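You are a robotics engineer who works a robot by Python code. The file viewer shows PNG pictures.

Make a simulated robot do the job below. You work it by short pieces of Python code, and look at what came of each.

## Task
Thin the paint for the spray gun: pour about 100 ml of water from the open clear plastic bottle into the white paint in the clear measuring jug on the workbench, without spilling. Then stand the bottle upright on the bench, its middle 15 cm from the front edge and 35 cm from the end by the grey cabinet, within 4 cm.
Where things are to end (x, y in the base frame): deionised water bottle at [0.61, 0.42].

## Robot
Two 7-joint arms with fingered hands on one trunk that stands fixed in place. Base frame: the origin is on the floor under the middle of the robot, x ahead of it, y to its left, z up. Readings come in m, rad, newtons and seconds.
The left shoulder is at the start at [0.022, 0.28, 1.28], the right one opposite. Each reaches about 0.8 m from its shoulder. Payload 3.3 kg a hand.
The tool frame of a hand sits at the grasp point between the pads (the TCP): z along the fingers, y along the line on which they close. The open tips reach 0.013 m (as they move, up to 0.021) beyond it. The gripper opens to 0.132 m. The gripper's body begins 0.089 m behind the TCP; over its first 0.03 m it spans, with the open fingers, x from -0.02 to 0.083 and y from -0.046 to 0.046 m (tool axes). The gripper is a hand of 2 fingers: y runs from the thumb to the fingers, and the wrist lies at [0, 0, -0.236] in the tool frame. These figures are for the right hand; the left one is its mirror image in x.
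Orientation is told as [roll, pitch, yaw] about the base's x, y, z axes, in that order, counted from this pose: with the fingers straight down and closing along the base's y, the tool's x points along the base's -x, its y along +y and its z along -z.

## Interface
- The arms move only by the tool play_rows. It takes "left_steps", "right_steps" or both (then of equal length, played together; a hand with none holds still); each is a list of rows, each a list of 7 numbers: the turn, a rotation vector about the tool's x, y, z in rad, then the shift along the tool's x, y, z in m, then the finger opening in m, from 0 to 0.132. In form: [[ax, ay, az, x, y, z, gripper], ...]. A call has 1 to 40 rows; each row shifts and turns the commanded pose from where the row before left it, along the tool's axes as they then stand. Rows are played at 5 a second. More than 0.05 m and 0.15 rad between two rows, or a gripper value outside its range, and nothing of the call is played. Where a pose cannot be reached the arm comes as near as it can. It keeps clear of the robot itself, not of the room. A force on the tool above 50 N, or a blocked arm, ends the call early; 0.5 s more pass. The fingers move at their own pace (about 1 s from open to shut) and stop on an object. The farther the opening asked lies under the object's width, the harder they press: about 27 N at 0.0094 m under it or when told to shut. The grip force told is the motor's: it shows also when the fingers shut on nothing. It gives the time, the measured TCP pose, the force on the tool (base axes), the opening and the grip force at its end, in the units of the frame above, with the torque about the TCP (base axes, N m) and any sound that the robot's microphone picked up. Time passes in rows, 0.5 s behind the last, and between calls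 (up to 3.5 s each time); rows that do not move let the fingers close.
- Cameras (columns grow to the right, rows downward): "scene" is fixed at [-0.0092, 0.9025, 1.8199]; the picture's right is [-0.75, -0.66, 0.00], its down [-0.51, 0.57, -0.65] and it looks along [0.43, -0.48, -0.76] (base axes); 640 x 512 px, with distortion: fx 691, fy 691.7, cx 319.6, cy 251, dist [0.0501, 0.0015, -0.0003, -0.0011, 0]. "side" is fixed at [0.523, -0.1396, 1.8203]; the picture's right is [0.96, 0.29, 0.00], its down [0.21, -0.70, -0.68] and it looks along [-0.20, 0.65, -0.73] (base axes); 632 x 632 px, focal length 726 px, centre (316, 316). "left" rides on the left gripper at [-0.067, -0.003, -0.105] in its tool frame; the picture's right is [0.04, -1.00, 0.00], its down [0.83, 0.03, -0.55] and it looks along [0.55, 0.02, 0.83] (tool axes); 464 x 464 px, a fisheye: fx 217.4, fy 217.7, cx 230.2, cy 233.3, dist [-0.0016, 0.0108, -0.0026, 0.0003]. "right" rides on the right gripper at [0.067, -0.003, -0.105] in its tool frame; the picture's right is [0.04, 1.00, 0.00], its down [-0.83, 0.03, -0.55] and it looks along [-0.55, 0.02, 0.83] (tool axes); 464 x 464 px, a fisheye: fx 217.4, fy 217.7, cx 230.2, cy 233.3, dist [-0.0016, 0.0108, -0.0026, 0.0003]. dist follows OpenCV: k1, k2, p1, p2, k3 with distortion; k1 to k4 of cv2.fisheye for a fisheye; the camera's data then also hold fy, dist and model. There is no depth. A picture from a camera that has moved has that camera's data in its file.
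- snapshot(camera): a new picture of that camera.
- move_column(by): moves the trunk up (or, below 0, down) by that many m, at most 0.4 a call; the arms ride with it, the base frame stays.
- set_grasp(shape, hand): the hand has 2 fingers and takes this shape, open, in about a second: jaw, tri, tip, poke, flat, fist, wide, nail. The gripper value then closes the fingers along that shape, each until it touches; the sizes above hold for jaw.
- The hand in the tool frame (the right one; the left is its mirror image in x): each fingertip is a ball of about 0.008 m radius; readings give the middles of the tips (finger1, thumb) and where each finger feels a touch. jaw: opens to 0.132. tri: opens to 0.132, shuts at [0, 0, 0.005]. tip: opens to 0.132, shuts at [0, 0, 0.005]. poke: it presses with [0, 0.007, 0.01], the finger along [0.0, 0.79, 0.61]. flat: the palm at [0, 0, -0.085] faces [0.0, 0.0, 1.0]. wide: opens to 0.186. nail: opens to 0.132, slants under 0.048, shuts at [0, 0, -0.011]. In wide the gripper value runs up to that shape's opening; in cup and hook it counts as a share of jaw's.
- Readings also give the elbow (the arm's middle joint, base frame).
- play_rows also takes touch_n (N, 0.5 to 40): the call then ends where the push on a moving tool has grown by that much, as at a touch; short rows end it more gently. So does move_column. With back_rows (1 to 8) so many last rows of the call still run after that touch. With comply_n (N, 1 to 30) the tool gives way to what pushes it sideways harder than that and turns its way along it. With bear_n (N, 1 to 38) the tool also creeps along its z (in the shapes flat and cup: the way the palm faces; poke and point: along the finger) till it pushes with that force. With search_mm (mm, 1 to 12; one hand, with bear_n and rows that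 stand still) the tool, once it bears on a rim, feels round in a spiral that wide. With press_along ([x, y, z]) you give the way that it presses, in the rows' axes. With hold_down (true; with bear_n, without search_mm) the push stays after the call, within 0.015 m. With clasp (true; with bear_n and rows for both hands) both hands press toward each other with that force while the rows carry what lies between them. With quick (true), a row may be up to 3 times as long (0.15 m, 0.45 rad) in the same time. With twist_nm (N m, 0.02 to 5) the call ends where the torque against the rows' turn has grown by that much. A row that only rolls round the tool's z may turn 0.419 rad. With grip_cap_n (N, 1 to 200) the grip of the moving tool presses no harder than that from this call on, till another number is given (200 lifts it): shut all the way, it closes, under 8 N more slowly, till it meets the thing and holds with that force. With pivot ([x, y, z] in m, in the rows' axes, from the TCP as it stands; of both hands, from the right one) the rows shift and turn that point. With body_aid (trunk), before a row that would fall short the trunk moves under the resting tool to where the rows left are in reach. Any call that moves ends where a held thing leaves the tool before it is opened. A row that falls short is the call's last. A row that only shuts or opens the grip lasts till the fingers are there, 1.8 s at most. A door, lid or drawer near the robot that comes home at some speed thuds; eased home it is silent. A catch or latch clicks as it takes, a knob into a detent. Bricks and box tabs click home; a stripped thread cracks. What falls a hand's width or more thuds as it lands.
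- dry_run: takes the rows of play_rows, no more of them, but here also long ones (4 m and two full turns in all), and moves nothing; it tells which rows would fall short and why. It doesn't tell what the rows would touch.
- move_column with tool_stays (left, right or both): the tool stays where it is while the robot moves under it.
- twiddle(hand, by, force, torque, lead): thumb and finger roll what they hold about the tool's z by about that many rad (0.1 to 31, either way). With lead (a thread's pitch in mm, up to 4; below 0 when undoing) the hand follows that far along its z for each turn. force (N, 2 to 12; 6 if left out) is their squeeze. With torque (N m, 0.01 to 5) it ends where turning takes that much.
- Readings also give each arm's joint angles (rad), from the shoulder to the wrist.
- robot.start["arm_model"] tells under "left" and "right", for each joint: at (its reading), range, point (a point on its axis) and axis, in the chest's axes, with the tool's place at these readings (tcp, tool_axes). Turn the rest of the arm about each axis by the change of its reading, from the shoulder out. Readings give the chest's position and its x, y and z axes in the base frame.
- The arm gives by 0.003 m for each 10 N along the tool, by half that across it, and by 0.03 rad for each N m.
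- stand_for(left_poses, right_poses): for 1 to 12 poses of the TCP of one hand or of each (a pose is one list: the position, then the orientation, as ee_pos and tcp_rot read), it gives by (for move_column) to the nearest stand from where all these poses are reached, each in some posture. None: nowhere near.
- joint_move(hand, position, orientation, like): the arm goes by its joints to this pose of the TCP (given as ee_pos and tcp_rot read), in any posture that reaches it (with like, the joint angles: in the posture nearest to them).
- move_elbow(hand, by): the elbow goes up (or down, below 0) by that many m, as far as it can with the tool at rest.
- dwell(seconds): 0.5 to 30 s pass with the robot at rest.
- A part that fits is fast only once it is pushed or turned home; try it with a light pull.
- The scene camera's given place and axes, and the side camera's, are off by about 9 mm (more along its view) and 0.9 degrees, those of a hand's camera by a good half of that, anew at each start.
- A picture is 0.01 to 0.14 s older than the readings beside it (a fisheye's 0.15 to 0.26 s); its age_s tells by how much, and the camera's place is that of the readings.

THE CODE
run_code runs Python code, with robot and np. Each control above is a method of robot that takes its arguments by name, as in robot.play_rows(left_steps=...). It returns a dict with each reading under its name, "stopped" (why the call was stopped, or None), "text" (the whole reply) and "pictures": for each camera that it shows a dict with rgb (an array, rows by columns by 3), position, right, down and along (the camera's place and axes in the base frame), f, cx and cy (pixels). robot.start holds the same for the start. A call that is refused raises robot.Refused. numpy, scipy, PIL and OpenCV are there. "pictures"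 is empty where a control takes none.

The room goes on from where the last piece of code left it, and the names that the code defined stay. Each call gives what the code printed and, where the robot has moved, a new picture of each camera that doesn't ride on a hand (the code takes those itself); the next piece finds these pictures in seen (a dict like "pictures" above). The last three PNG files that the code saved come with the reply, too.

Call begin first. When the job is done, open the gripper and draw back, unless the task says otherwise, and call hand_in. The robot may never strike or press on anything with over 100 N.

Request:
begin()

```text
The code runs in /workdir/runs/start0.
clock: 0.0
left_ee_pos: [0.2649, 0.3133, 1.2224]
left_tcp_rot: [-0.002, -0.002, 0.001]
left_force: [-0.9, 0.8, 0.5]
left_ft_torque: [-0.03, -0.02, 0.0]
left_gripper_width: 0.1321
left_grasp_force: 0.0
left_shape: jaw
left_fingertips: [[-0.0002, 0.0739, 0.0052], [-0.0004, -0.0745, 0.0047]]
left_joint angles: [-0.164, 2.464, 0.796, 2.178, -1.265, 0.948, -1.916]
left_elbow: [0.083, 0.4489, 1.5145]
right_ee_pos: [0.2814, 0.0391, 1.3504]
right_tcp_rot: [0.0, 0.003, 0.0]
right_force: [0.1, 0.6, -0.5]
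right_ft_torque: [0.03, -0.02, -0.02]
right_gripper_width: 0.1322
right_grasp_force: 0.1
right_shape: jaw
right_fingertips: [[-0.0003, 0.0748, 0.005], [0.0008, -0.0739, 0.0049]]
right_joint angles: [2.597, -0.309, -2.182, 0.808, 0.988, 1.916, -2.789]
right_elbow: [0.18, -0.171, 1.5027]
trunk travel left (down, up): [-0.561, 0.199]
chest position: [0.0049, 0.0033, 1.2797]
chest axes: [[0.9999, 0.0, -0.0115], [0.0, 1.0, -0.0018], [0.0115, 0.0018, 0.9999]]
at 0 s; pictures: scene, side
```

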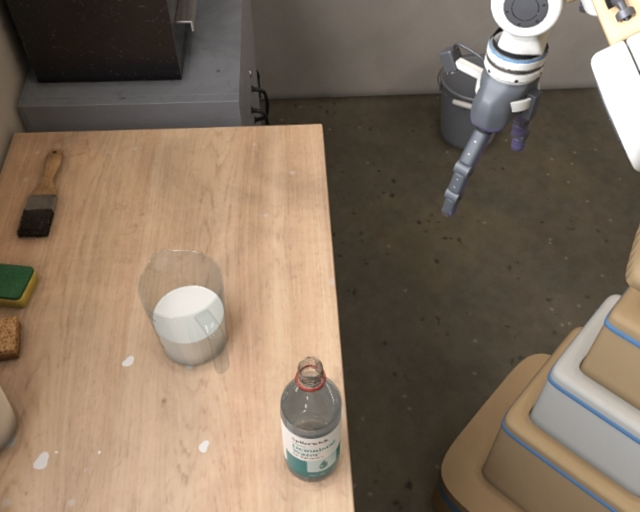

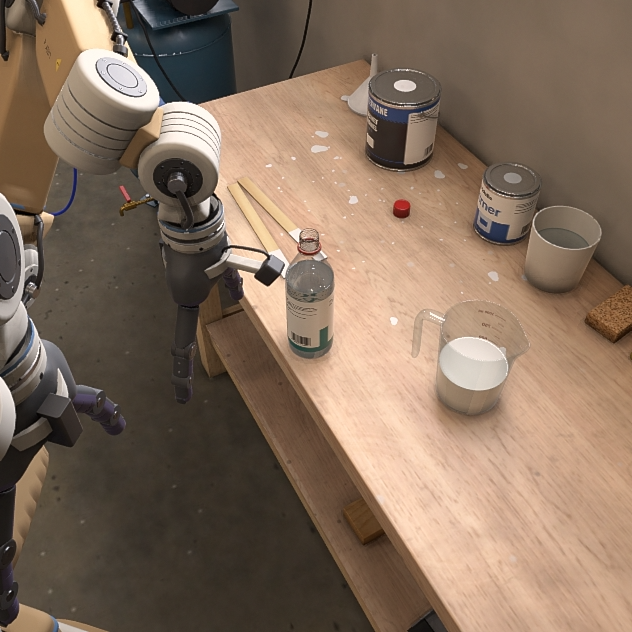

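```python
import numpy as np, cv2
from PIL import Image
print(robot.start.keys())
for k,v in robot.start.items():
    if k not in('pictures','text'): print(k,v)
for k,v in robot.start['pictures'].items():
    print(k,{a:(b if a!='rgb' else b.shape) for a,b in v.items()})
P=robot.start['pictures']
def crop(p,box,s,name):
    im=Image.fromarray(p['rgb'] if isinstance(p,dict) else p).crop(box); im=im.resize((int(im.width*s),int(im.height*s)),Image.BICUBIC); im.save(name)
crop(P['scene'],(120,230,370,500),4,'a.png')
crop(P['side'],(260,210,540,430),4,'b.png')
```

```text
dict_keys(['stopped', 'text', 'clock', 'left_ee_pos', 'left_tcp_rot', 'left_force', 'left_ft_torque', 'left_gripper_width', 'left_grasp_force', 'left_shape', 'left_fingertips', 'left_joint angles', 'left_elbow', 'right_ee_pos', 'right_tcp_rot', 'right_force', 'right_ft_torque', 'right_gripper_width', 'right_grasp_force', 'right_shape', 'right_fingertips', 'right_joint angles', 'right_elbow', 'trunk travel left (down, up)', 'chest position', 'chest axes', 'pictures', 'arm_model'])
stopped None
clock 0.0
left_ee_pos [0.2649, 0.3133, 1.2224]
left_tcp_rot [-0.002, -0.002, 0.001]
left_force [-0.9, 0.8, 0.5]
left_ft_torque [-0.03, -0.02, 0.0]
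left_gripper_width 0.1321
left_grasp_force 0.0
left_shape jaw
left_fingertips [[-0.0002, 0.0739, 0.0052], [-0.0004, -0.0745, 0.0047]]
left_joint angles [-0.164, 2.464, 0.796, 2.178, -1.265, 0.948, -1.916]
left_elbow [0.083, 0.4489, 1.5145]
right_ee_pos [0.2814, 0.0391, 1.3504]
right_tcp_rot [0.0, 0.003, 0.0]
right_force [0.1, 0.6, -0.5]
right_ft_torque [0.03, -0.02, -0.02]
right_gripper_width 0.1322
right_grasp_force 0.1
right_shape jaw
right_fingertips [[-0.0003, 0.0748, 0.005], [0.0008, -0.0739, 0.0049]]
right_joint angles [2.597, -0.309, -2.182, 0.808, 0.988, 1.916, -2.789]
right_elbow [0.18, -0.171, 1.5027]
trunk travel left (down, up) [-0.561, 0.199]
chest position [0.0049, 0.0033, 1.2797]
chest axes [[0.9999, 0.0, -0.0115], [0.0, 1.0, -0.0018], [0.0115, 0.0018, 0.9999]]
arm_model {'left': {'at': [-0.16424, 2.46475, 0.79604, 2.17747, -1.26571, 0.94841, -1.91567], 'range': [[-1.15192, 2.96706], [-0.40143, 2.56563], [-2.56563, 2.56563], [0.03491, 2.51327], [-1.46608, 1.46608], [-2.00713, 2.00713], [-3.00197, 3.00197]], 'point': [[0.0168, 0.2119, 0.0013], [0.0168, 0.2779, 0.0014], [0.0277, 0.3325, 0.0687], [0.0749, 0.4441, 0.2351], [0.2, 0.2884, 0.2247], [0.2546, 0.308, 0.1842], [0.2554, 0.3081, 0.1292]], 'axis': [[0.0, -1.0, -0.0018], [0.987, 0.0003, -0.161], [-0.1255, -0.625, -0.7705], [0.6348, 0.5463, -0.5465], [-0.5378, -0.1955, -0.8201], [-0.3386, 0.9409, -0.0023], [-0.0132, -0.0023, 0.9999]], 'slides': [False, False, False, False, False, False, False], 'tcp': [0.2578, 0.3085, -0.0521], 'tool_axes': [[-0.9999, -0.0006, -0.0132], [-0.0006, 1.0, 0.0023], [0.0132, 0.0023, -0.9999]]}, 'right': {'at': [2.59653, -0.30857, -2.18253, 0.80861, 0.98855, 1.91655, -2.78851], 'range': [[-1.15192, 2.96706], [-0.40143, 2.56563], [-2.56563, 2.56563], [0.03491, 2.51327], [-1.46608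, 1.46608], [-2.00713, 2.00713], [-3.00197, 3.00197]], 'point': [[0.0168, -0.2165, 0.0005], [0.0168, -0.2825, 0.0004], [0.0598, -0.2561, 0.0717], [0.1703, -0.1724, 0.2238], [0.2926, -0.0283, 0.2893], [0.2693, 0.0341, 0.3132], [0.27, 0.0343, 0.2582]], 'axis': [[0.0, -1.0, -0.0018], [0.8564, 0.0009, -0.5163], [0.4919, 0.3022, 0.8165], [-0.7912, 0.5466, 0.2743], [0.1049, -0.3206, 0.9414], [-0.9383, -0.3456, -0.0131], [0.013, 0.0028, -0.9999]], 'slides': [False, False, False, False, False, False, False], 'tcp': [0.2723, 0.0348, 0.0769], 'tool_axes': [[-0.9999, 0.0002, -0.013], [0.0002, 1.0, 0.0028], [0.013, 0.0028, -0.9999]]}}
scene {'position': array([-0.0092,  0.9025,  1.8199]), 'right': array([-0.7473, -0.6645,  0.    ]), 'down': array([-0.5061,  0.5692, -0.648 ]), 'along': array([ 0.4306, -0.4842, -0.7617]), 'f': 691.0, 'cx': 319.6, 'cy': 251.0, 'fy': 691.7, 'dist': array([ 0.0501,  0.0015, -0.0003, -0.0011,  0.    ]), 'model': 'radial', 'age_s': 0.113, 'rgb': (512, 640, 3)}
right {'position': array([0.2146, 0.0367, 1.4577]), 'right': array([-0.0406,  0.9992, -0.001 ]), 'down': array([0.8333, 0.0344, 0.5516]), 'along': array([ 0.5513,  0.0215, -0.834 ]), 'f': 217.4, 'cx': 230.2, 'cy': 233.3, 'fy': 217.7, 'dist': array([-0.0016,  0.0108, -0.0026,  0.0003]), 'model': 'fisheye', 'age_s': 0.202, 'rgb': (464, 464, 3)}
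left {'position': array([0.3331, 0.3102, 1.3277]), 'right': array([-3.910e-02, -9.992e-01,  9.000e-04]), 'down': array([-0.8326,  0.033 ,  0.5529]), 'along': array([-0.5525,  0.0209, -0.8332]), 'f': 217.4, 'cx': 230.2, 'cy': 233.3, 'fy': 217.7, 'dist': array([-0.0016,  0.0108, -0.0026,  0.0003]), 'model': 'fisheye', 'age_s': 0.218, 'rgb': (464, 464, 3)}
side {'position': array([ 0.523 , -0.1396,  1.8203]), 'right': array([0.9563, 0.2924, 0.    ]), 'down': array([ 0.2149, -0.7029, -0.678 ]), 'along': array([-0.1983,  0.6484, -0.735 ]), 'f': 725.9, 'cx': 316.0, 'cy': 316.0, 'age_s': 0.086, 'rgb': (632, 632, 3)}
at 0 s; pictures: a.png, b.png
```

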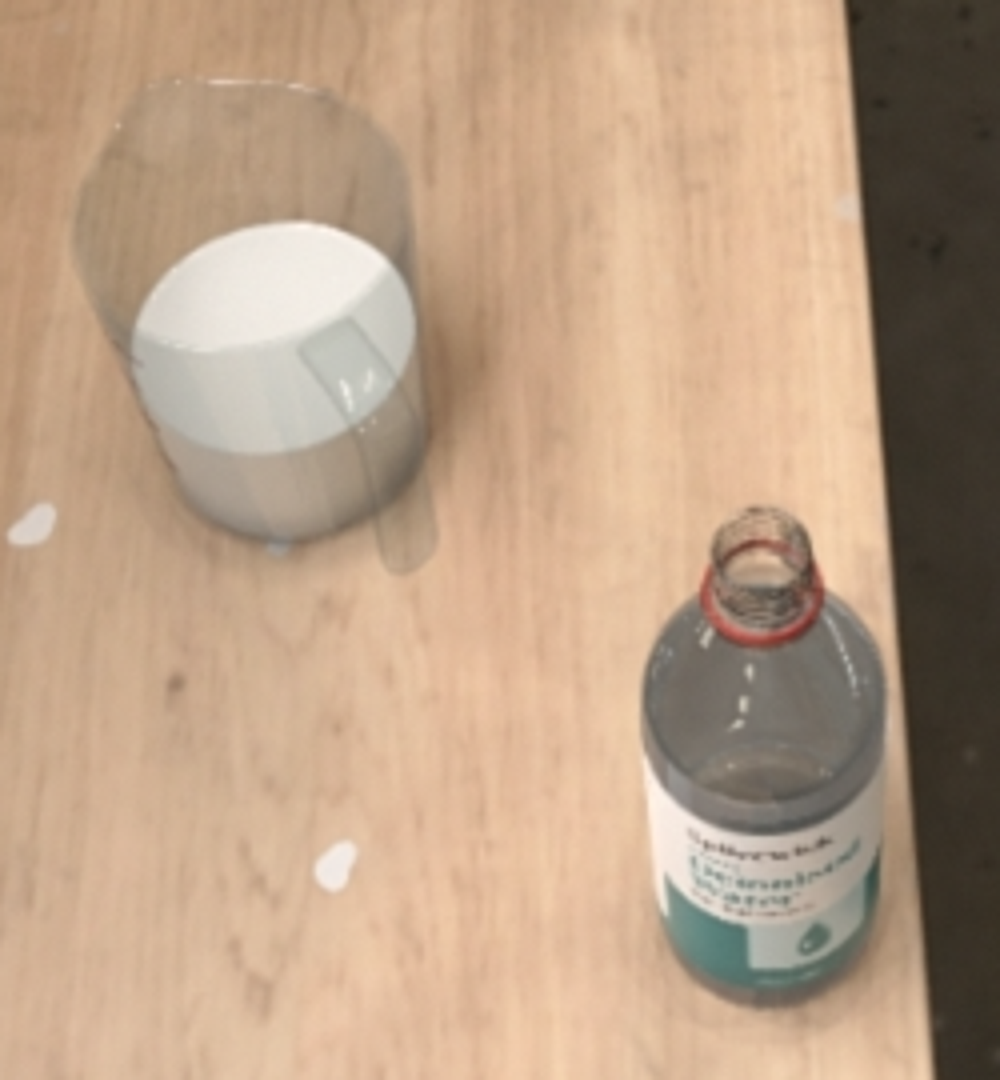

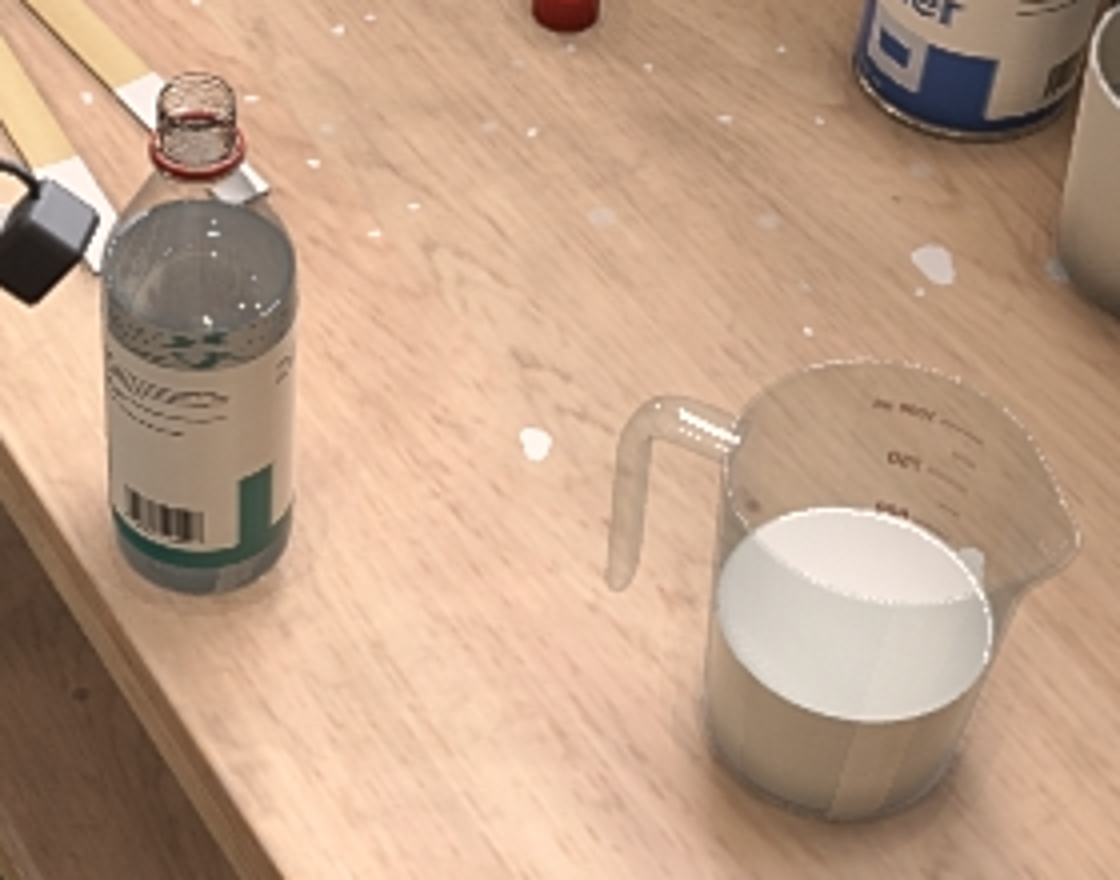

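```python
from scipy.spatial.transform import Rotation as Rot
from scipy.optimize import least_squares
np.set_printoptions(precision=4,suppress=True,linewidth=160)
def Kof(p): return np.array([[p['f'],0,p['cx']],[0,p.get('fy',p['f']),p['cy']],[0,0,1.]])
def Rof(p): return np.array([p['right'],p['down'],p['along']],float)
def ray(p,uv):
    uv=np.array(uv,float).reshape(-1,1,2)
    if p.get('model')=='fisheye':
        K=Kof(p); x=(uv[:,0,0]-K[0,2])/K[0,0]; y=(uv[:,0,1]-K[1,2])/K[1,1]
        td=np.hypot(x,y); k=p['dist']; t=td.copy()
        for _ in range(20): t=td/(1+k[0]*t**2+k[1]*t**4+k[2]*t**6+k[3]*t**8)
        d=np.c_[np.sin(t)*x/np.maximum(td,1e-9),np.sin(t)*y/np.maximum(td,1e-9),np.cos(t)]
    else:
        n=cv2.undistortPoints(uv,Kof(p),np.array(p.get('dist',np.zeros(5)),float)).reshape(-1,2)
        d=np.c_[n,np.ones(len(n))]
    d=d@Rof(p); d/=np.linalg.norm(d,axis=1)[:,None]
    return d if len(d)>1 else d[0]
def proj(p,X):
    X=np.atleast_2d(np.array(X,float)); c=(X-p['position'])@Rof(p).T; K=Kof(p)
    if p.get('model')=='fisheye':
        r=np.hypot(c[:,0],c[:,1]); t=np.arctan2(r,c[:,2]); k=p['dist']
        td=t*(1+k[0]*t**2+k[1]*t**4+k[2]*t**6+k[3]*t**8)
        o=np.c_[K[0,0]*td*c[:,0]/r+K[0,2],K[1,1]*td*c[:,1]/r+K[1,2]]
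    else:
        o=cv2.projectPoints(c.reshape(-1,1,3),np.zeros(3),np.zeros(3),K,np.array(p.get('dist',np.zeros(5)),float))[0].reshape(-1,2)
    return o if len(o)>1 else o[0]
def tri(*a):
    A=np.zeros((3,3));b=np.zeros(3);L=[]
    for p,uv in a:
        d=ray(p,uv);M=np.eye(3)-np.outer(d,d);A+=M;b+=M@p['position'];L.append((M,p['position']))
    X=np.linalg.solve(A,b); return X,[round(float(np.linalg.norm(M@(X-o))),4) for M,o in L]
def onz(p,uv,z):
    d=ray(p,uv); 
    if d.ndim==1: return p['position']+d*(z-p['position'][2])/d[2]
    return p['position']+d*((z-p['position'][2])/d[:,2])[:,None]
sc,sd=P['scene'],P['side']
A=lambda x,y:(120+x/4-.375,230+y/4-.375); B=lambda x,y:(260+x/4-.375,210+y/4-.375)
print('mouth',tri((sc,A(762,548)),(sd,B(196,100))))
print('ring',tri((sc,A(762,595)),(sd,B(197,146))))
print('spot1',tri((sc,A(335,866)),(sd,B(536,442))))
print('spot2',tri((sc,A(32,525)),(sd,B(934,264))))
print('paint',tri((sc,A(275,337)),(sd,B(855,614))))
print('jug rim',tri((sc,A(243,215)),(sd,B(888,480))))
Image.fromarray(P['left']['rgb']).save('c.png')
```

```text
mouth (array([0.2769, 0.6067, 1.1373]), [0.0068, 0.0068])
ring (array([0.2763, 0.6082, 1.114 ]), [0.0071, 0.0071])
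spot1 (array([0.3998, 0.6969, 0.9009]), [0.0063, 0.0063])
spot2 (array([0.5311, 0.7132, 1.0194]), [0.0221, 0.0221])
paint (array([0.5434, 0.5854, 0.9677]), [0.0056, 0.0056])
jug rim (array([0.5434, 0.5858, 1.0429]), [0.0054, 0.0054])
at 0 s; pictures: c.png
```

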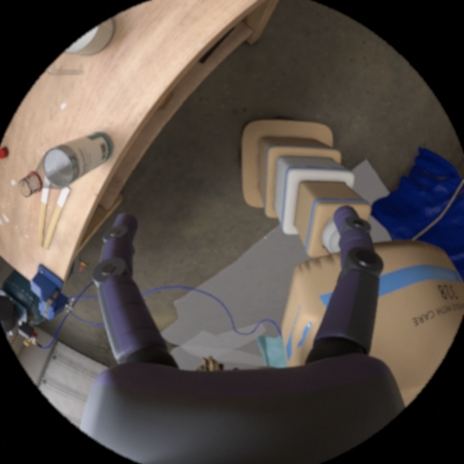

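```python
z=0.90
for n,uv in dict(corner=(322,124),back=(14,132),edge=(354,511),edge2=(338,320)).items(): print('sc',n,onz(sc,uv,z))
for n,uv in dict(e1=(449,630),e2=(300,375),e3=(243,296),farback=(364,60),farfront=(203,103),back=(630,287),cap=(401,212),can=(400,148),can2=(503,225),cup=(553,270),stick1=(234,185),stick1b=(283,270),stick2b=(322,259),bot=(311,337),jug=(468,386)).items(): print('sd',n,onz(sd,uv,z))
print(onz(sc,A(770,915),z),onz(sc,A(305,445),z))
for c,w in ((sc,243/4),(sd,191/4)):
    X=np.array([0.2765,0.607,1.05]); print(w/c['f']*((X-c['position'])@c['along']))
crop(P['left'],(0,0,200,280),4,'c.png')
crop(P['right'],(0,0,464,464),2,'d.png')
```

```text
sc corner [0.7358 0.0571 0.9   ]
sc back [1.1808 0.4921 0.9   ]
sc edge [0.1783 0.6233 0.9   ]
sc edge2 [0.3918 0.4069 0.9   ]
sd e1 [0.5855 0.2165 0.9   ]
sd e2 [0.2878 0.5416 0.9   ]
sd e3 [0.1371 0.6805 0.9   ]
sd farback [0.1317 1.5597 0.9   ]
sd farfront [-0.1813  1.2495  0.9   ]
sd back [0.7918 0.9043 0.9   ]
sd cap [0.354  0.9906 0.9   ]
sd can [0.3043 1.2055 0.9   ]
sd can2 [0.5529 1.0098 0.9   ]
sd cup [0.6564 0.9089 0.9   ]
sd stick1 [0.0046 0.9753 0.9   ]
sd stick1b [0.1834 0.7642 0.9   ]
sd stick2b [0.2432 0.8134 0.9   ]
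sd bot [0.2807 0.6239 0.9   ]
sd jug [0.5491 0.5984 0.9   ]
[0.2677 0.6067 0.9   ] [0.533  0.5851 0.9   ]
0.07495164003256151
0.07230233365132939
at 0 s; pictures: c.png, d.png
```

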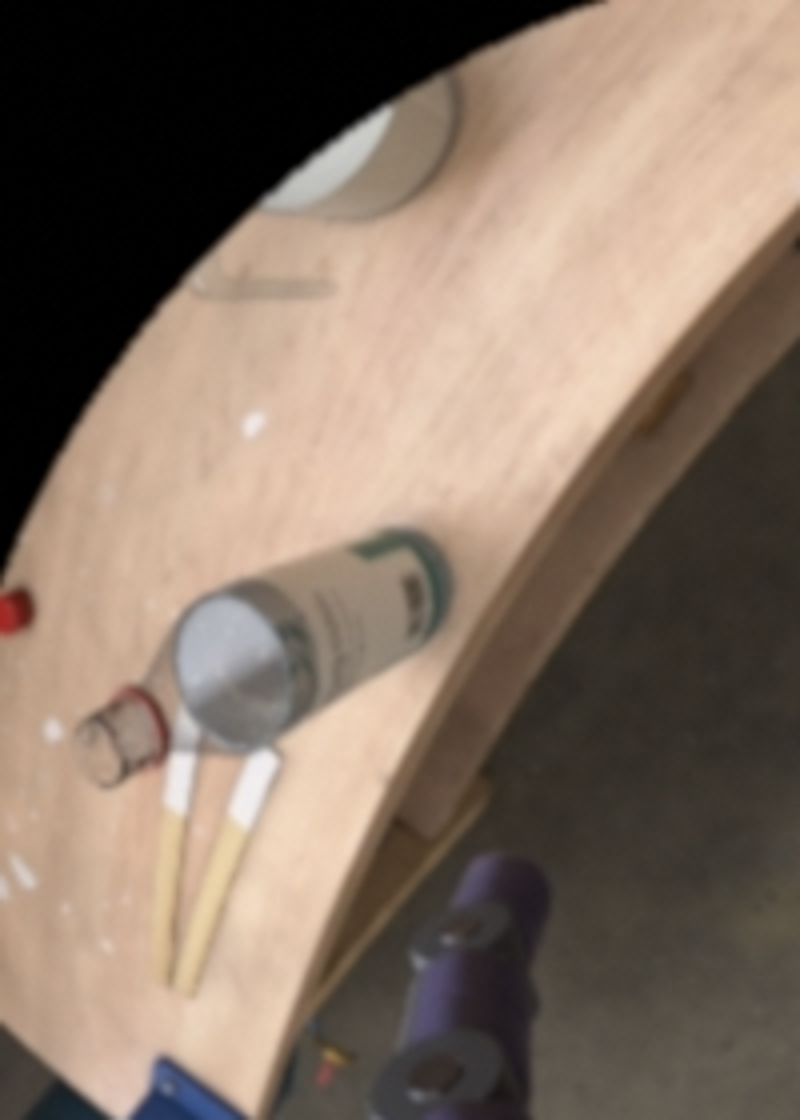

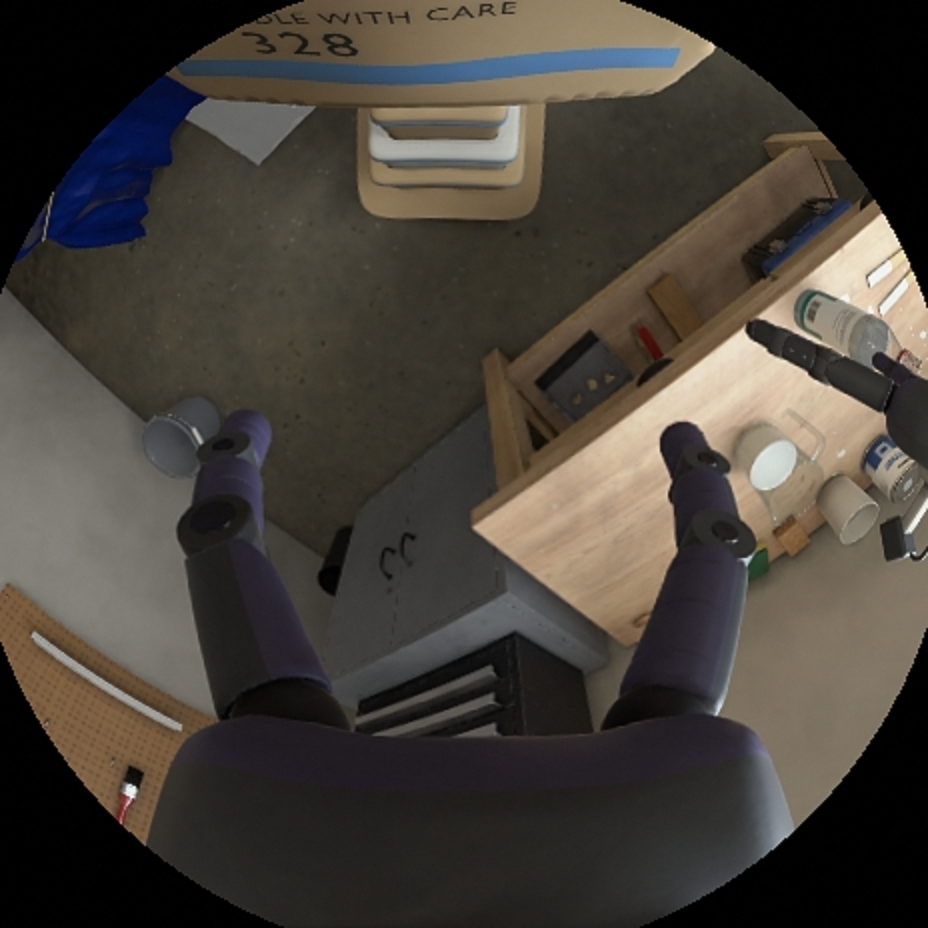

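```python
R0=np.diag([-1.,1,-1])
def Rm(rpy): return Rot.from_euler('xyz',rpy).as_matrix()@R0
def rpy(R):
    import warnings
    with warnings.catch_warnings():
        warnings.simplefilter('ignore'); return Rot.from_matrix(R@R0).as_euler('xyz')
S=dict(robot.start)
def upd(r):
    S.update({k:v for k,v in r.items() if k!='pictures'}); return r
def pose(h='left'): return np.array(S[h+'_ee_pos'],float),Rm(S[h+'_tcp_rot'])
def side_R(yaw,roll=0,down=0):
    return Rot.from_euler('z',yaw,degrees=True).as_matrix()@Rot.from_euler('y',-90+down,degrees=True).as_matrix()@R0@Rot.from_euler('z',roll,degrees=True).as_matrix()
def rows_from(poses,p,R,g):
    rows=[]
    for (q,Q) in poses:
        rows.append([*map(float,Rot.from_matrix(R.T@Q).as_rotvec()),*map(float,R.T@(q-p)),float(g)]); p,R=q,Q
    return rows
def interp(p,R,q,Q,dl=0.03,da=0.1,ease=False,n=None):
    rv=Rot.from_matrix(R.T@Q).as_rotvec()
    if n is None: n=int(max(1,np.ceil(max(np.linalg.norm(q-p)/dl,np.linalg.norm(rv)/da)*(1.5 if ease else 1))))
    s=np.arange(1,n+1)/n
    if ease: s=3*s**2-2*s**3
    return [(p+(q-p)*t,R@Rot.from_rotvec(rv*t).as_matrix()) for t in s]
AM=robot.start['arm_model']
def fk(h,q,chest=None):
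    m=AM[h];T=np.eye(4);pts=[]
    for i in range(7):
        pt=np.array(m['point'][i]);ax=np.array(m['axis'][i]);ax=ax/np.linalg.norm(ax)
        pts.append(T[:3,:3]@pt+T[:3,3])
        Ri=Rot.from_rotvec(ax*(q[i]-m['at'][i])).as_matrix();Ti=np.eye(4);Ti[:3,:3]=Ri;Ti[:3,3]=pt-Ri@pt;T=T@Ti
    C=np.array(S['chest axes']).T;c=np.array(S['chest position'] if chest is None else chest)
    return C@(T[:3,:3]@np.array(m['tcp'])+T[:3,3])+c, C@T[:3,:3]@np.array(m['tool_axes']).T, np.array(pts)@C.T+c
def ik(h,p,R,q0,chest=None,w=0.002):
    rg=np.array(AM[h]['range']);mid=rg.mean(1);hw=(rg[:,1]-rg[:,0])/2
    def f(q):
        a,B_,_=fk(h,q,chest); return np.r_[a-p,0.3*Rot.from_matrix(B_.T@R).as_rotvec(),w*((q-mid)/hw)**3]
    s=least_squares(f,np.clip(q0,rg[:,0]+1e-3,rg[:,1]-1e-3),bounds=(rg[:,0],rg[:,1]))
    return s.x,np.linalg.norm(s.fun[:6])
print(fk('left',S['left_joint angles'])[0])
rng=np.random.default_rng(0)
def iks(h,p,R,n=10,chest=None):
    rg=np.array(AM[h]['range']);out=[]
    for i in range(n):
        q,e=ik(h,p,R,rng.uniform(rg[:,0],rg[:,1]),chest)
        if e<0.002 and not any(np.abs(q-o).max()<0.3 for o in out): out.append(q)
    return out
bot=np.array([0.275,0.61,1.0])
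for yaw in (30,45,60,75):
  for back in (0,0.1):
    R=side_R(yaw);p=bot-back*R[:,2]
    for q in iks('left',p,R,8): print(yaw,back,q.round(2),'elbow',fk('left',q)[2][3].round(2))
```

```text
[0.2621 0.3116 1.224 ]
30 0 [-0.55 -0.01  0.91  1.98 -0.28  0.09  1.99] elbow [-0.12  0.3   1.02]
30 0.1 [-0.87 -0.17  0.83  2.11 -0.15  0.31  2.05] elbow [-0.19  0.25  1.08]
45 0 [-0.64  0.16  0.37  2.06  0.54 -0.1   1.91] elbow [-0.13  0.34  1.04]
45 0.1 [-0.93  0.13  0.07  2.23  0.84  0.08  1.87] elbow [-0.19  0.32  1.09]
60 0 [-0.43  0.09  0.2   2.04  0.9  -0.16  1.63] elbow [-0.08  0.31  1.01]
60 0.1 [-0.62 -0.05 -0.07  2.22  1.07  0.06  1.52] elbow [-0.13  0.26  1.03]
75 0 [ 1.12 -0.4   2.47  1.93 -0.99 -0.03  0.73] elbow [0.26 0.18 1.14]
75 0.1 [-0.28 -0.25 -0.04  2.06  1.23  0.17  1.31] elbow [-0.03  0.21  1.  ]
at 0 s; pictures: none, as the robot has not moved
```

```python
print('handle top',tri((sc,A(372,400)),(sd,B(650,412))))
print('handle end',tri((sc,A(408,555)),(sd,B(620,580))))
print('handle root',tri((sc,A(332,332)),(sd,B(738,440))))
print('spout',tri((sc,A(155,85)),(sd,B(1080,545))))
q0=np.array(S['left_joint angles'])
for p,yaw in (((0.36,0.40,1.25),30),((0.30,0.42,1.22),45),((0.40,0.3,1.2),10),((0.35,0.45,1.30),30)):
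    R=side_R(yaw)
    for q in iks('left',np.array(p),R,10):
        print(p,yaw,q.round(2),'elbow',fk('left',q)[2][3].round(2))
        print(np.array([np.r_[fk('left',q0+(q-q0)*t)[0],fk('left',q0+(q-q0)*t)[2][3]] for t in np.linspace(0,1,7)]).round(2))
p,R=pose()
print(robot.dry_run(left_steps=rows_from([(np.array([0.36,0.40,1.25]),side_R(30))],p,R,0.132))['text'])
```

```text
handle top (array([0.4556, 0.6049, 1.0325]), [0.0041, 0.0041])
handle end (array([0.4536, 0.6052, 0.934 ]), [0.0047, 0.0047])
handle root (array([0.4876, 0.5964, 1.0351]), [0.0062, 0.0062])
spout (array([0.6107, 0.5695, 1.048 ]), [0.0063, 0.0063])
left hand would fall short: row 1 (row 1: joint 4 at its end (1 is at the shoulder); short by 0.091 m and 1.134 rad; no clear posture reaches the last pose from here; with body_aid the robot looks for a place from which the rows are in reach)
left fingertips at the last pose, as now bent (base frame): [[0.326, 0.465, 1.251], [0.401, 0.336, 1.251]]
at 0 s; pictures: scene, side
```

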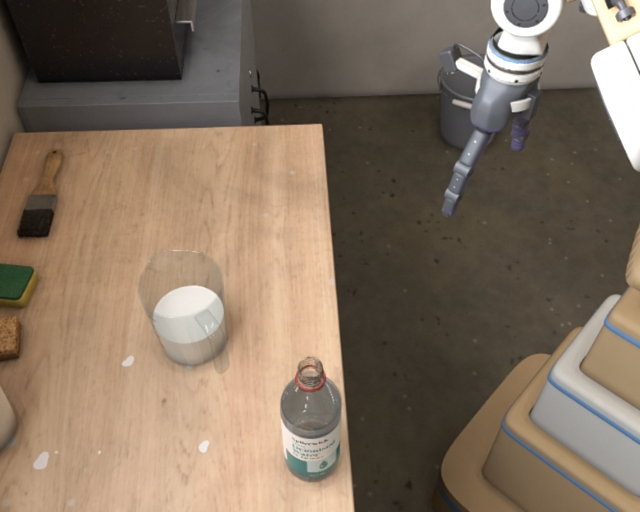

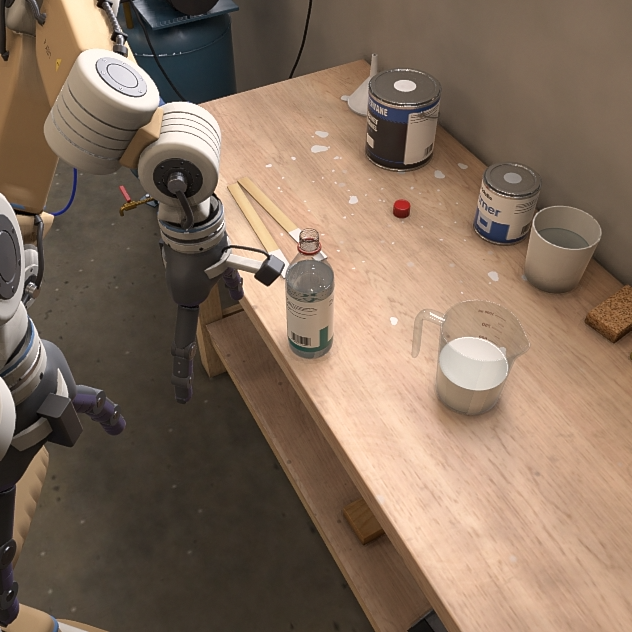

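```python
for p,yaw in (((0.58,0.42,1.27),15),((0.52,0.55,1.30),30),((0.6,0.33,1.25),0)):
    R=side_R(yaw)
    for q in iks('left',np.array(p),R,10):
        print(p,yaw,q.round(2),'elbow',fk('left',q)[2][3].round(2))
        print(np.array([np.r_[fk('left',q0+(q-q0)*t)[0],fk('left',q0+(q-q0)*t)[2][3]] for t in np.linspace(0,1,7)]).round(2))
jug=np.array([0.543,0.586,1.043])
for a in (10,20,30,40):
    d=np.array([-np.sin(np.radians(a)),np.cos(np.radians(a)),0])
    for roll in (0,75):
        for q in iks('left',jug+0.15*d+[0,0,0.01],side_R(a,roll),6): print('pour',a,roll,q.round(2),fk('left',q)[2][3].round(2))
for a in (0,15,30):
    for back in (0,0.12):
        R=side_R(a)
        for q in iks('left',np.array([0.61,0.42,1.0])-back*R[:,2],R,6): print('put',a,back,q.round(2),fk('left',q)[2][3].round(2))
```

```text
(0.58, 0.42, 1.27) 15 [ 0.54  0.32  0.03  2.05  0.13 -1.06  1.72] elbow [0.19 0.37 1.06]
[[0.26 0.31 1.22 0.08 0.45 1.51]
 [0.35 0.31 1.25 0.05 0.52 1.44]
 [0.43 0.32 1.31 0.04 0.57 1.35]
 [0.48 0.37 1.37 0.05 0.57 1.25]
 [0.51 0.44 1.39 0.09 0.54 1.15]
 [0.54 0.47 1.35 0.14 0.47 1.09]
 [0.58 0.42 1.27 0.19 0.37 1.06]]
(0.58, 0.42, 1.27) 15 [-0.68  2.3   0.36  2.05  0.01 -1.13 -2.45] elbow [0.17 0.49 1.42]
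[[0.26 0.31 1.22 0.08 0.45 1.51]
 [0.35 0.3  1.2  0.1  0.46 1.5 ]
 [0.43 0.29 1.2  0.12 0.46 1.49]
 [0.5  0.29 1.21 0.14 0.47 1.47]
 [0.55 0.31 1.23 0.15 0.48 1.46]
 [0.58 0.35 1.25 0.16 0.48 1.44]
 [0.58 0.42 1.27 0.17 0.49 1.42]]
(0.58, 0.42, 1.27) 15 [ 2.31 -0.38  2.57  2.05 -0.17 -1.08 -0.76] elbow [0.24 0.19 1.45]
[[ 0.26  0.31  1.22  0.08  0.45  1.51]
 [ 0.3   0.26  1.46  0.    0.54  1.42]
 [ 0.08  0.35  1.68  0.02  0.57  1.29]
 [-0.19  0.6   1.57  0.13  0.55  1.22]
 [-0.1   0.79  1.24  0.25  0.46  1.25]
 [ 0.3   0.73  1.1   0.3   0.33  1.35]
 [ 0.58  0.42  1.27  0.24  0.19  1.45]]
(0.52, 0.55, 1.3) 30 [-0.3   2.12  0.14  2.09 -0.33 -1.1  -2.31] elbow [0.1  0.53 1.42]
[[0.26 0.31 1.22 0.08 0.45 1.51]
 [0.34 0.33 1.21 0.09 0.46 1.5 ]
 [0.42 0.34 1.21 0.09 0.48 1.49]
 [0.48 0.37 1.23 0.09 0.49 1.47]
 [0.52 0.42 1.26 0.1  0.51 1.45]
 [0.54 0.48 1.28 0.1  0.52 1.44]
 [0.52 0.55 1.3  0.1  0.53 1.42]]
(0.52, 0.55, 1.3) 30 [ 1.77  1.45 -1.63  2.09 -0.29 -1.15 -2.93] elbow [0.08 0.57 1.29]
[[ 0.26  0.31  1.22  0.08  0.45  1.51]
 [ 0.34  0.39  1.25  0.02  0.49  1.48]
 [ 0.39  0.46  1.27 -0.02  0.53  1.43]
 [ 0.43  0.52  1.28 -0.03  0.56  1.37]
 [ 0.47  0.55  1.28 -0.01  0.57  1.32]
 [ 0.5   0.56  1.28  0.04  0.57  1.29]
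 [ 0.52  0.55  1.3   0.08  0.57  1.29]]
(0.52, 0.55, 1.3) 30 [ 0.57  0.36  0.28  2.09  0.23 -1.16  1.5 ] elbow [0.19 0.39 1.07]
[[0.26 0.31 1.22 0.08 0.45 1.51]
 [0.36 0.3  1.26 0.05 0.52 1.45]
 [0.43 0.31 1.36 0.04 0.56 1.35]
 [0.46 0.39 1.45 0.05 0.57 1.25]
 [0.46 0.5  1.48 0.09 0.54 1.16]
 [0.48 0.57 1.42 0.14 0.48 1.1 ]
 [0.52 0.55 1.3  0.19 0.39 1.07]]
(0.6, 0.33, 1.25) 0 [ 0.53  0.24  0.08  2.01 -0.32 -0.93  2.  ] elbow [0.19 0.35 1.05]
[[0.26 0.31 1.22 0.08 0.45 1.51]
 [0.35 0.32 1.24 0.05 0.52 1.44]
 [0.42 0.34 1.28 0.04 0.57 1.34]
 [0.48 0.38 1.31 0.06 0.57 1.23]
 [0.52 0.41 1.31 0.09 0.53 1.14]
 [0.57 0.4  1.28 0.14 0.45 1.08]
 [0.6  0.33 1.25 0.19 0.35 1.05]]
(0.6, 0.33, 1.25) 0 [-0.84  2.4   0.35  2.01  0.48 -0.99 -2.76] elbow [0.2  0.47 1.41]
[[0.26 0.31 1.22 0.08 0.45 1.51]
 [0.35 0.28 1.2  0.11 0.45 1.5 ]
 [0.43 0.25 1.19 0.13 0.46 1.49]
 [0.49 0.22 1.2  0.16 0.46 1.47]
 [0.55 0.22 1.22 0.17 0.46 1.45]
 [0.59 0.26 1.24 0.19 0.47 1.43]
 [0.6  0.33 1.25 0.2  0.47 1.41]]
(0.6, 0.33, 1.25) 0 [ 2.3  -0.36  2.57  2.01  0.4  -1.2  -1.29] elbow [0.25 0.19 1.45]
[[ 0.26  0.31  1.22  0.08  0.45  1.51]
 [ 0.3   0.24  1.48  0.    0.54  1.42]
 [ 0.03  0.34  1.7   0.02  0.57  1.29]
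 [-0.26  0.61  1.53  0.12  0.55  1.22]
 [-0.11  0.79  1.13  0.25  0.46  1.25]
 [ 0.36  0.67  1.03  0.3   0.34  1.35]
 [ 0.6   0.33  1.25  0.25  0.19  1.45]]
(0.6, 0.33, 1.25) 0 [ 2.08  0.96 -2.41  2.01  0.38 -0.95 -3.  ] elbow [0.19 0.51 1.35]
[[ 0.26  0.31  1.22  0.08  0.45  1.51]
 [ 0.34  0.38  1.23  0.01  0.51  1.46]
 [ 0.41  0.42  1.23 -0.01  0.55  1.38]
 [ 0.48  0.42  1.22  0.02  0.57  1.31]
 [ 0.54  0.37  1.22  0.08  0.57  1.27]
 [ 0.58  0.32  1.22  0.15  0.54  1.29]
 [ 0.6   0.33  1.25  0.19  0.51  1.35]]
pour 10 0 [ 0.87  0.65  2.03  0.44 -0.84 -0.94  0.41] [0.18 0.48 1.13]
pour 10 0 [ 0.69  1.05 -1.5   0.4   0.87  0.29 -2.68] [0.13 0.52 1.15]
pour 10 0 [ 0.41  0.86  0.48  0.61 -0.67  0.38  1.85] [0.11 0.51 1.13]
pour 10 75 [ 0.87  0.65  2.03  0.44 -0.84 -0.94 -0.89] [0.18 0.48 1.13]
pour 20 0 [ 0.83  1.3  -1.8   1.03  0.89 -0.23 -2.87] [0.09 0.55 1.21]
pour 20 75 [ 0.12  0.66  0.65  1.15 -0.42  0.09  0.7 ] [0.07 0.47 1.06]
pour 30 0 [ 0.24  0.32  0.99  1.41 -0.51 -0.21  1.66] [0.1  0.39 1.02]
pour 30 0 [ 1.66  0.56  2.51  1.42  0.38 -1.38 -1.35] [0.26 0.45 1.28]
pour 30 75 [ 0.02  0.51  0.65  1.44 -0.18 -0.12  0.68] [0.05 0.44 1.03]
pour 40 0 [ 0.08  0.28  0.71  1.62 -0.04 -0.27  1.75] [0.06 0.38 1.01]
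pour 40 75 [-0.08  0.49  0.43  1.61  0.24 -0.29  0.69] [0.03 0.43 1.03]
put 0 0 [ 0.24  0.27  0.21  1.35 -0.27 -0.01  1.79] [0.11 0.36 1.01]
put 0 0 [ 1.24  0.75 -2.49  1.18  1.09 -0.63 -3.  ] [0.23 0.47 1.18]
put 0 0.12 [-0.2   0.27  0.31  1.81 -0.25 -0.03  1.91] [-0.01  0.37  1.  ]
put 0 0.12 [ 1.36 -0.12  2.3   1.77  0.77 -1.93 -1.49] [0.3  0.27 1.2 ]
put 15 0 [ 0.24  0.26 -0.14  1.4   0.33 -0.13  1.83] [0.11 0.35 1.01]
put 15 0.12 [ 1.44 -0.11  2.57  1.78  1.29 -1.97 -2.23] [0.31 0.26 1.22]
put 15 0.12 [-0.13  0.36 -0.29  1.87  0.6  -0.21  1.79] [0.01 0.38 1.  ]
put 30 0 [ 0.38  0.15 -0.34  1.24  0.78 -0.16  1.76] [0.15 0.31 1.02]
put 30 0.12 [ 0.04  0.05 -0.41  1.71  0.94 -0.14  1.49] [0.06 0.29 0.99]
put 30 0.12 [ 1.23  0.57 -2.03  1.72 -0.8  -1.96 -1.72] [0.26 0.42 1.18]
at 0 s; pictures: none, as the robot has not moved
```

```python
r=upd(robot.joint_move(hand='left',position=[0.6,0.33,1.25],orientation=[0,-np.pi/2,0],like=[0.53,0.24,0.08,2.01,-0.32,-0.93,2.0]))
print(r['text'])
def snap(c):
    r=robot.snapshot(camera=c); return r['pictures'][c]
L1=snap('left'); crop(L1,(0,0,464,464),2,'c.png')
```

```text
clock: 5.4
left_ee_pos: [0.6014, 0.33, 1.2502]
left_tcp_rot: [-1.136, -1.566, 1.132]
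left_force: [1.1, 0.2, 0.4]
left_ft_torque: [0.01, 0.05, -0.01]
left_gripper_width: 0.1321
left_grasp_force: 0.1
left_shape: jaw
left_fingertips: [[-0.0002, 0.0739, 0.0052], [-0.0004, -0.0745, 0.0047]]
left_joint angles: [1.47, 1.098, -1.593, 2.035, 0.218, -0.923, 2.979]
left_elbow: [0.1767, 0.5277, 1.2655]
right_ee_pos: [0.2815, 0.0393, 1.3506]
right_tcp_rot: [-0.001, 0.003, 0.0]
right_force: [0.3, -0.3, 0.1]
right_ft_torque: [0.04, 0.0, 0.01]
right_gripper_width: 0.1322
right_grasp_force: 0.0
right_shape: jaw
right_fingertips: [[-0.0003, 0.0748, 0.005], [0.0008, -0.0739, 0.0049]]
right_joint angles: [2.601, -0.307, -2.187, 0.819, 0.997, 1.909, -2.784]
right_elbow: [0.1801, -0.171, 1.505]
trunk travel left (down, up): [-0.561, 0.199]
chest position: [0.0055, 0.0032, 1.2807]
chest axes: [[0.9999, 0.0, -0.012], [0.0, 1.0, -0.0022], [0.012, 0.0022, 0.9999]]
at 5 s; pictures: scene, side, c.png
```

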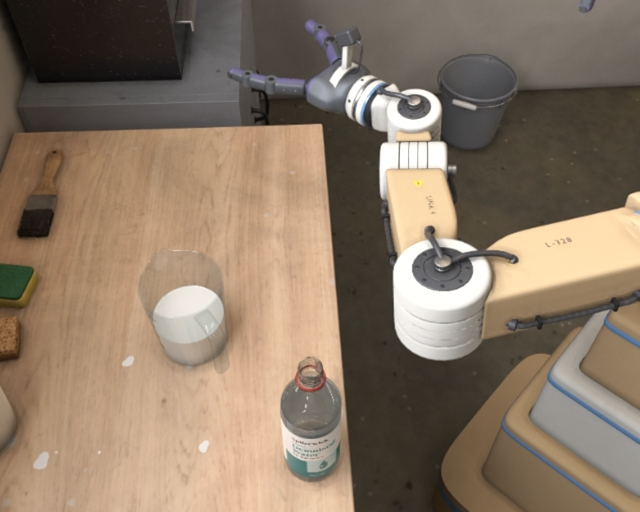

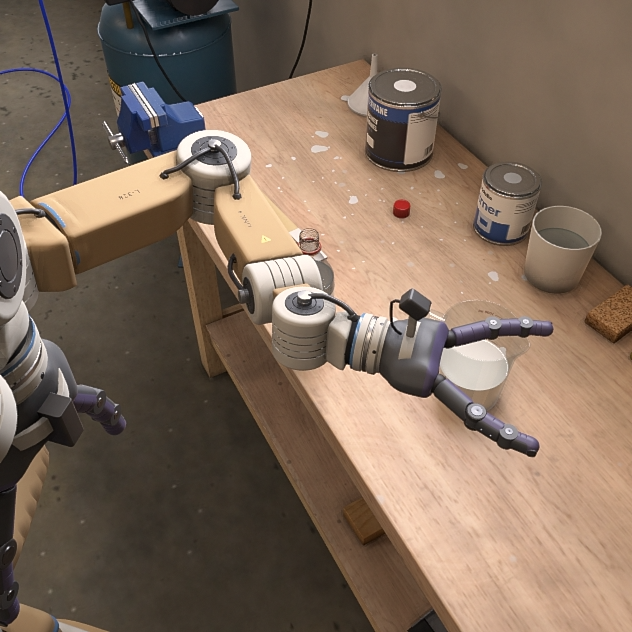

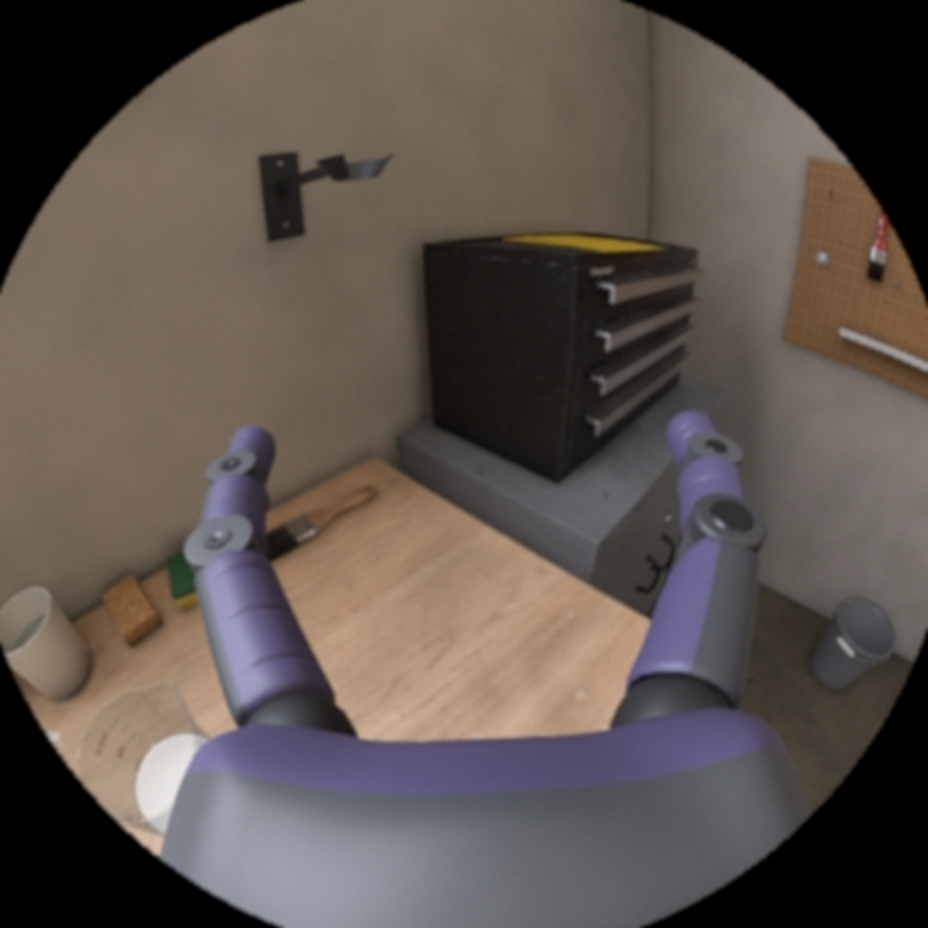

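```python
def brief(r,h='left'):
    print('t',r.get('clock'),'stop',r.get('stopped'),'| pos',r.get(h+'_ee_pos'),'F',r.get(h+'_force'),'T',r.get(h+'_ft_torque'),'w',r.get(h+'_gripper_width'),'gf',r.get(h+'_grasp_force'),'q',r.get(h+'_joint angles'),'elb',r.get(h+'_elbow'))
r=upd(robot.move_elbow(hand='left',by=-0.21)); print(r['text'])
```

```text
clock: 7.7
left_ee_pos: [0.6013, 0.3303, 1.25]
left_tcp_rot: [0.149, -1.57, -0.153]
left_force: [0.2, -0.3, 0.7]
left_ft_torque: [-0.01, -0.02, 0.03]
left_gripper_width: 0.1321
left_grasp_force: 0.1
left_shape: jaw
left_fingertips: [[-0.0002, 0.0739, 0.0052], [-0.0004, -0.0745, 0.0047]]
left_joint angles: [0.534, 0.38, -0.023, 2.035, -0.29, -0.93, 2.149]
left_elbow: [0.182, 0.3907, 1.0627]
right_ee_pos: [0.2814, 0.0393, 1.3504]
right_tcp_rot: [-0.001, 0.003, 0.0]
right_force: [-0.4, -0.2, 0.8]
right_ft_torque: [-0.03, 0.02, -0.01]
right_gripper_width: 0.1322
right_grasp_force: 0.1
right_shape: jaw
right_fingertips: [[-0.0003, 0.0748, 0.005], [0.0008, -0.0739, 0.0049]]
right_joint angles: [2.597, -0.309, -2.18, 0.81, 0.988, 1.916, -2.787]
right_elbow: [0.178, -0.1698, 1.5018]
trunk travel left (down, up): [-0.561, 0.199]
chest position: [0.0062, 0.0013, 1.2798]
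chest axes: [[0.9999, 0.0001, -0.0122], [-0.0001, 1.0, -0.0016], [0.0122, 0.0016, 0.9999]]
at 8 s; pictures: scene, side
```

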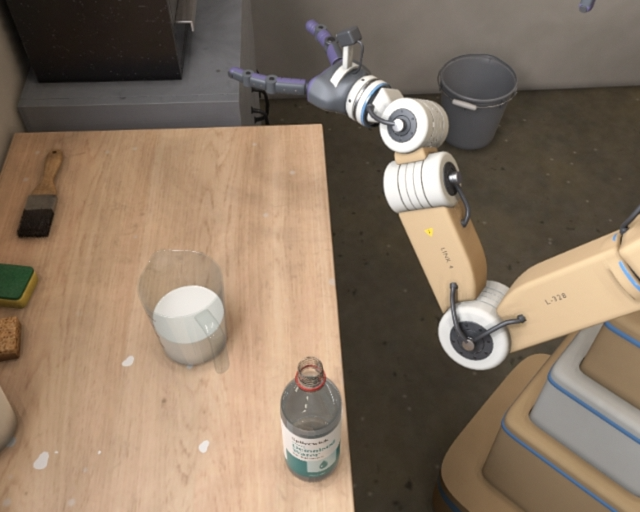

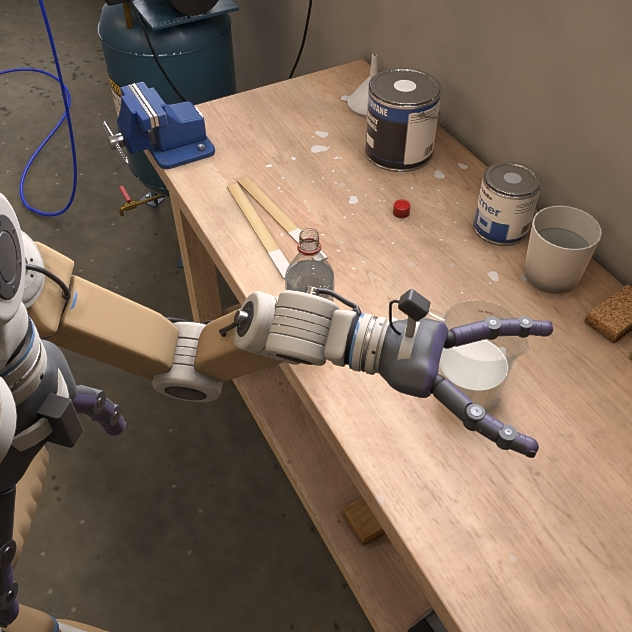

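```python
G={'left':0.132,'right':0.132}
def play(poses,h='left',g=None,dry=False,start=None,**kw):
    if g is not None and not dry: G[h]=g
    p,R=pose(h) if start is None else start
    rows=rows_from(poses,p,R,G[h] if g is None else g)
    if dry:
        r=robot.dry_run(**{h+'_steps':rows}); print(r['text']); return r
    for i in range(0,len(rows),40):
        r=upd(robot.play_rows(**{h+'_steps':rows[i:i+40]},**kw))
        if r['stopped']: print('STOPPED',r['text']); break
    brief(r,h); return r
def go(q,Q,h='left',dl=0.03,da=0.1,ease=True,dry=False,**kw):
    p,R=pose(h); return play(interp(p,R,np.array(q,float),Q,dl,da,ease),h,dry=dry,**kw)
r=go([0.45,0.45,1.06],side_R(40),dry=True)
if 'would fall short' not in r['text']:
    r=go([0.45,0.45,1.06],side_R(40))
    L2=snap('left'); crop(L2,(0,0,464,464),2,'c.png')
```

```text
every row is in reach
left fingertips at the last pose, as now bent (base frame): [[0.404, 0.509, 1.06], [0.501, 0.395, 1.06]]
t 10.7 stop None | pos [0.4471, 0.4498, 1.0602] F [0.1, -0.8, 0.0] T [-0.03, -0.03, -0.02] w 0.1321 gf 0.0 q [-0.061, 0.047, -0.208, 2.073, 0.965, -0.276, 1.244] elb [0.0294, 0.2884, 0.9889]
at 11 s; pictures: scene, side, c.png
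```

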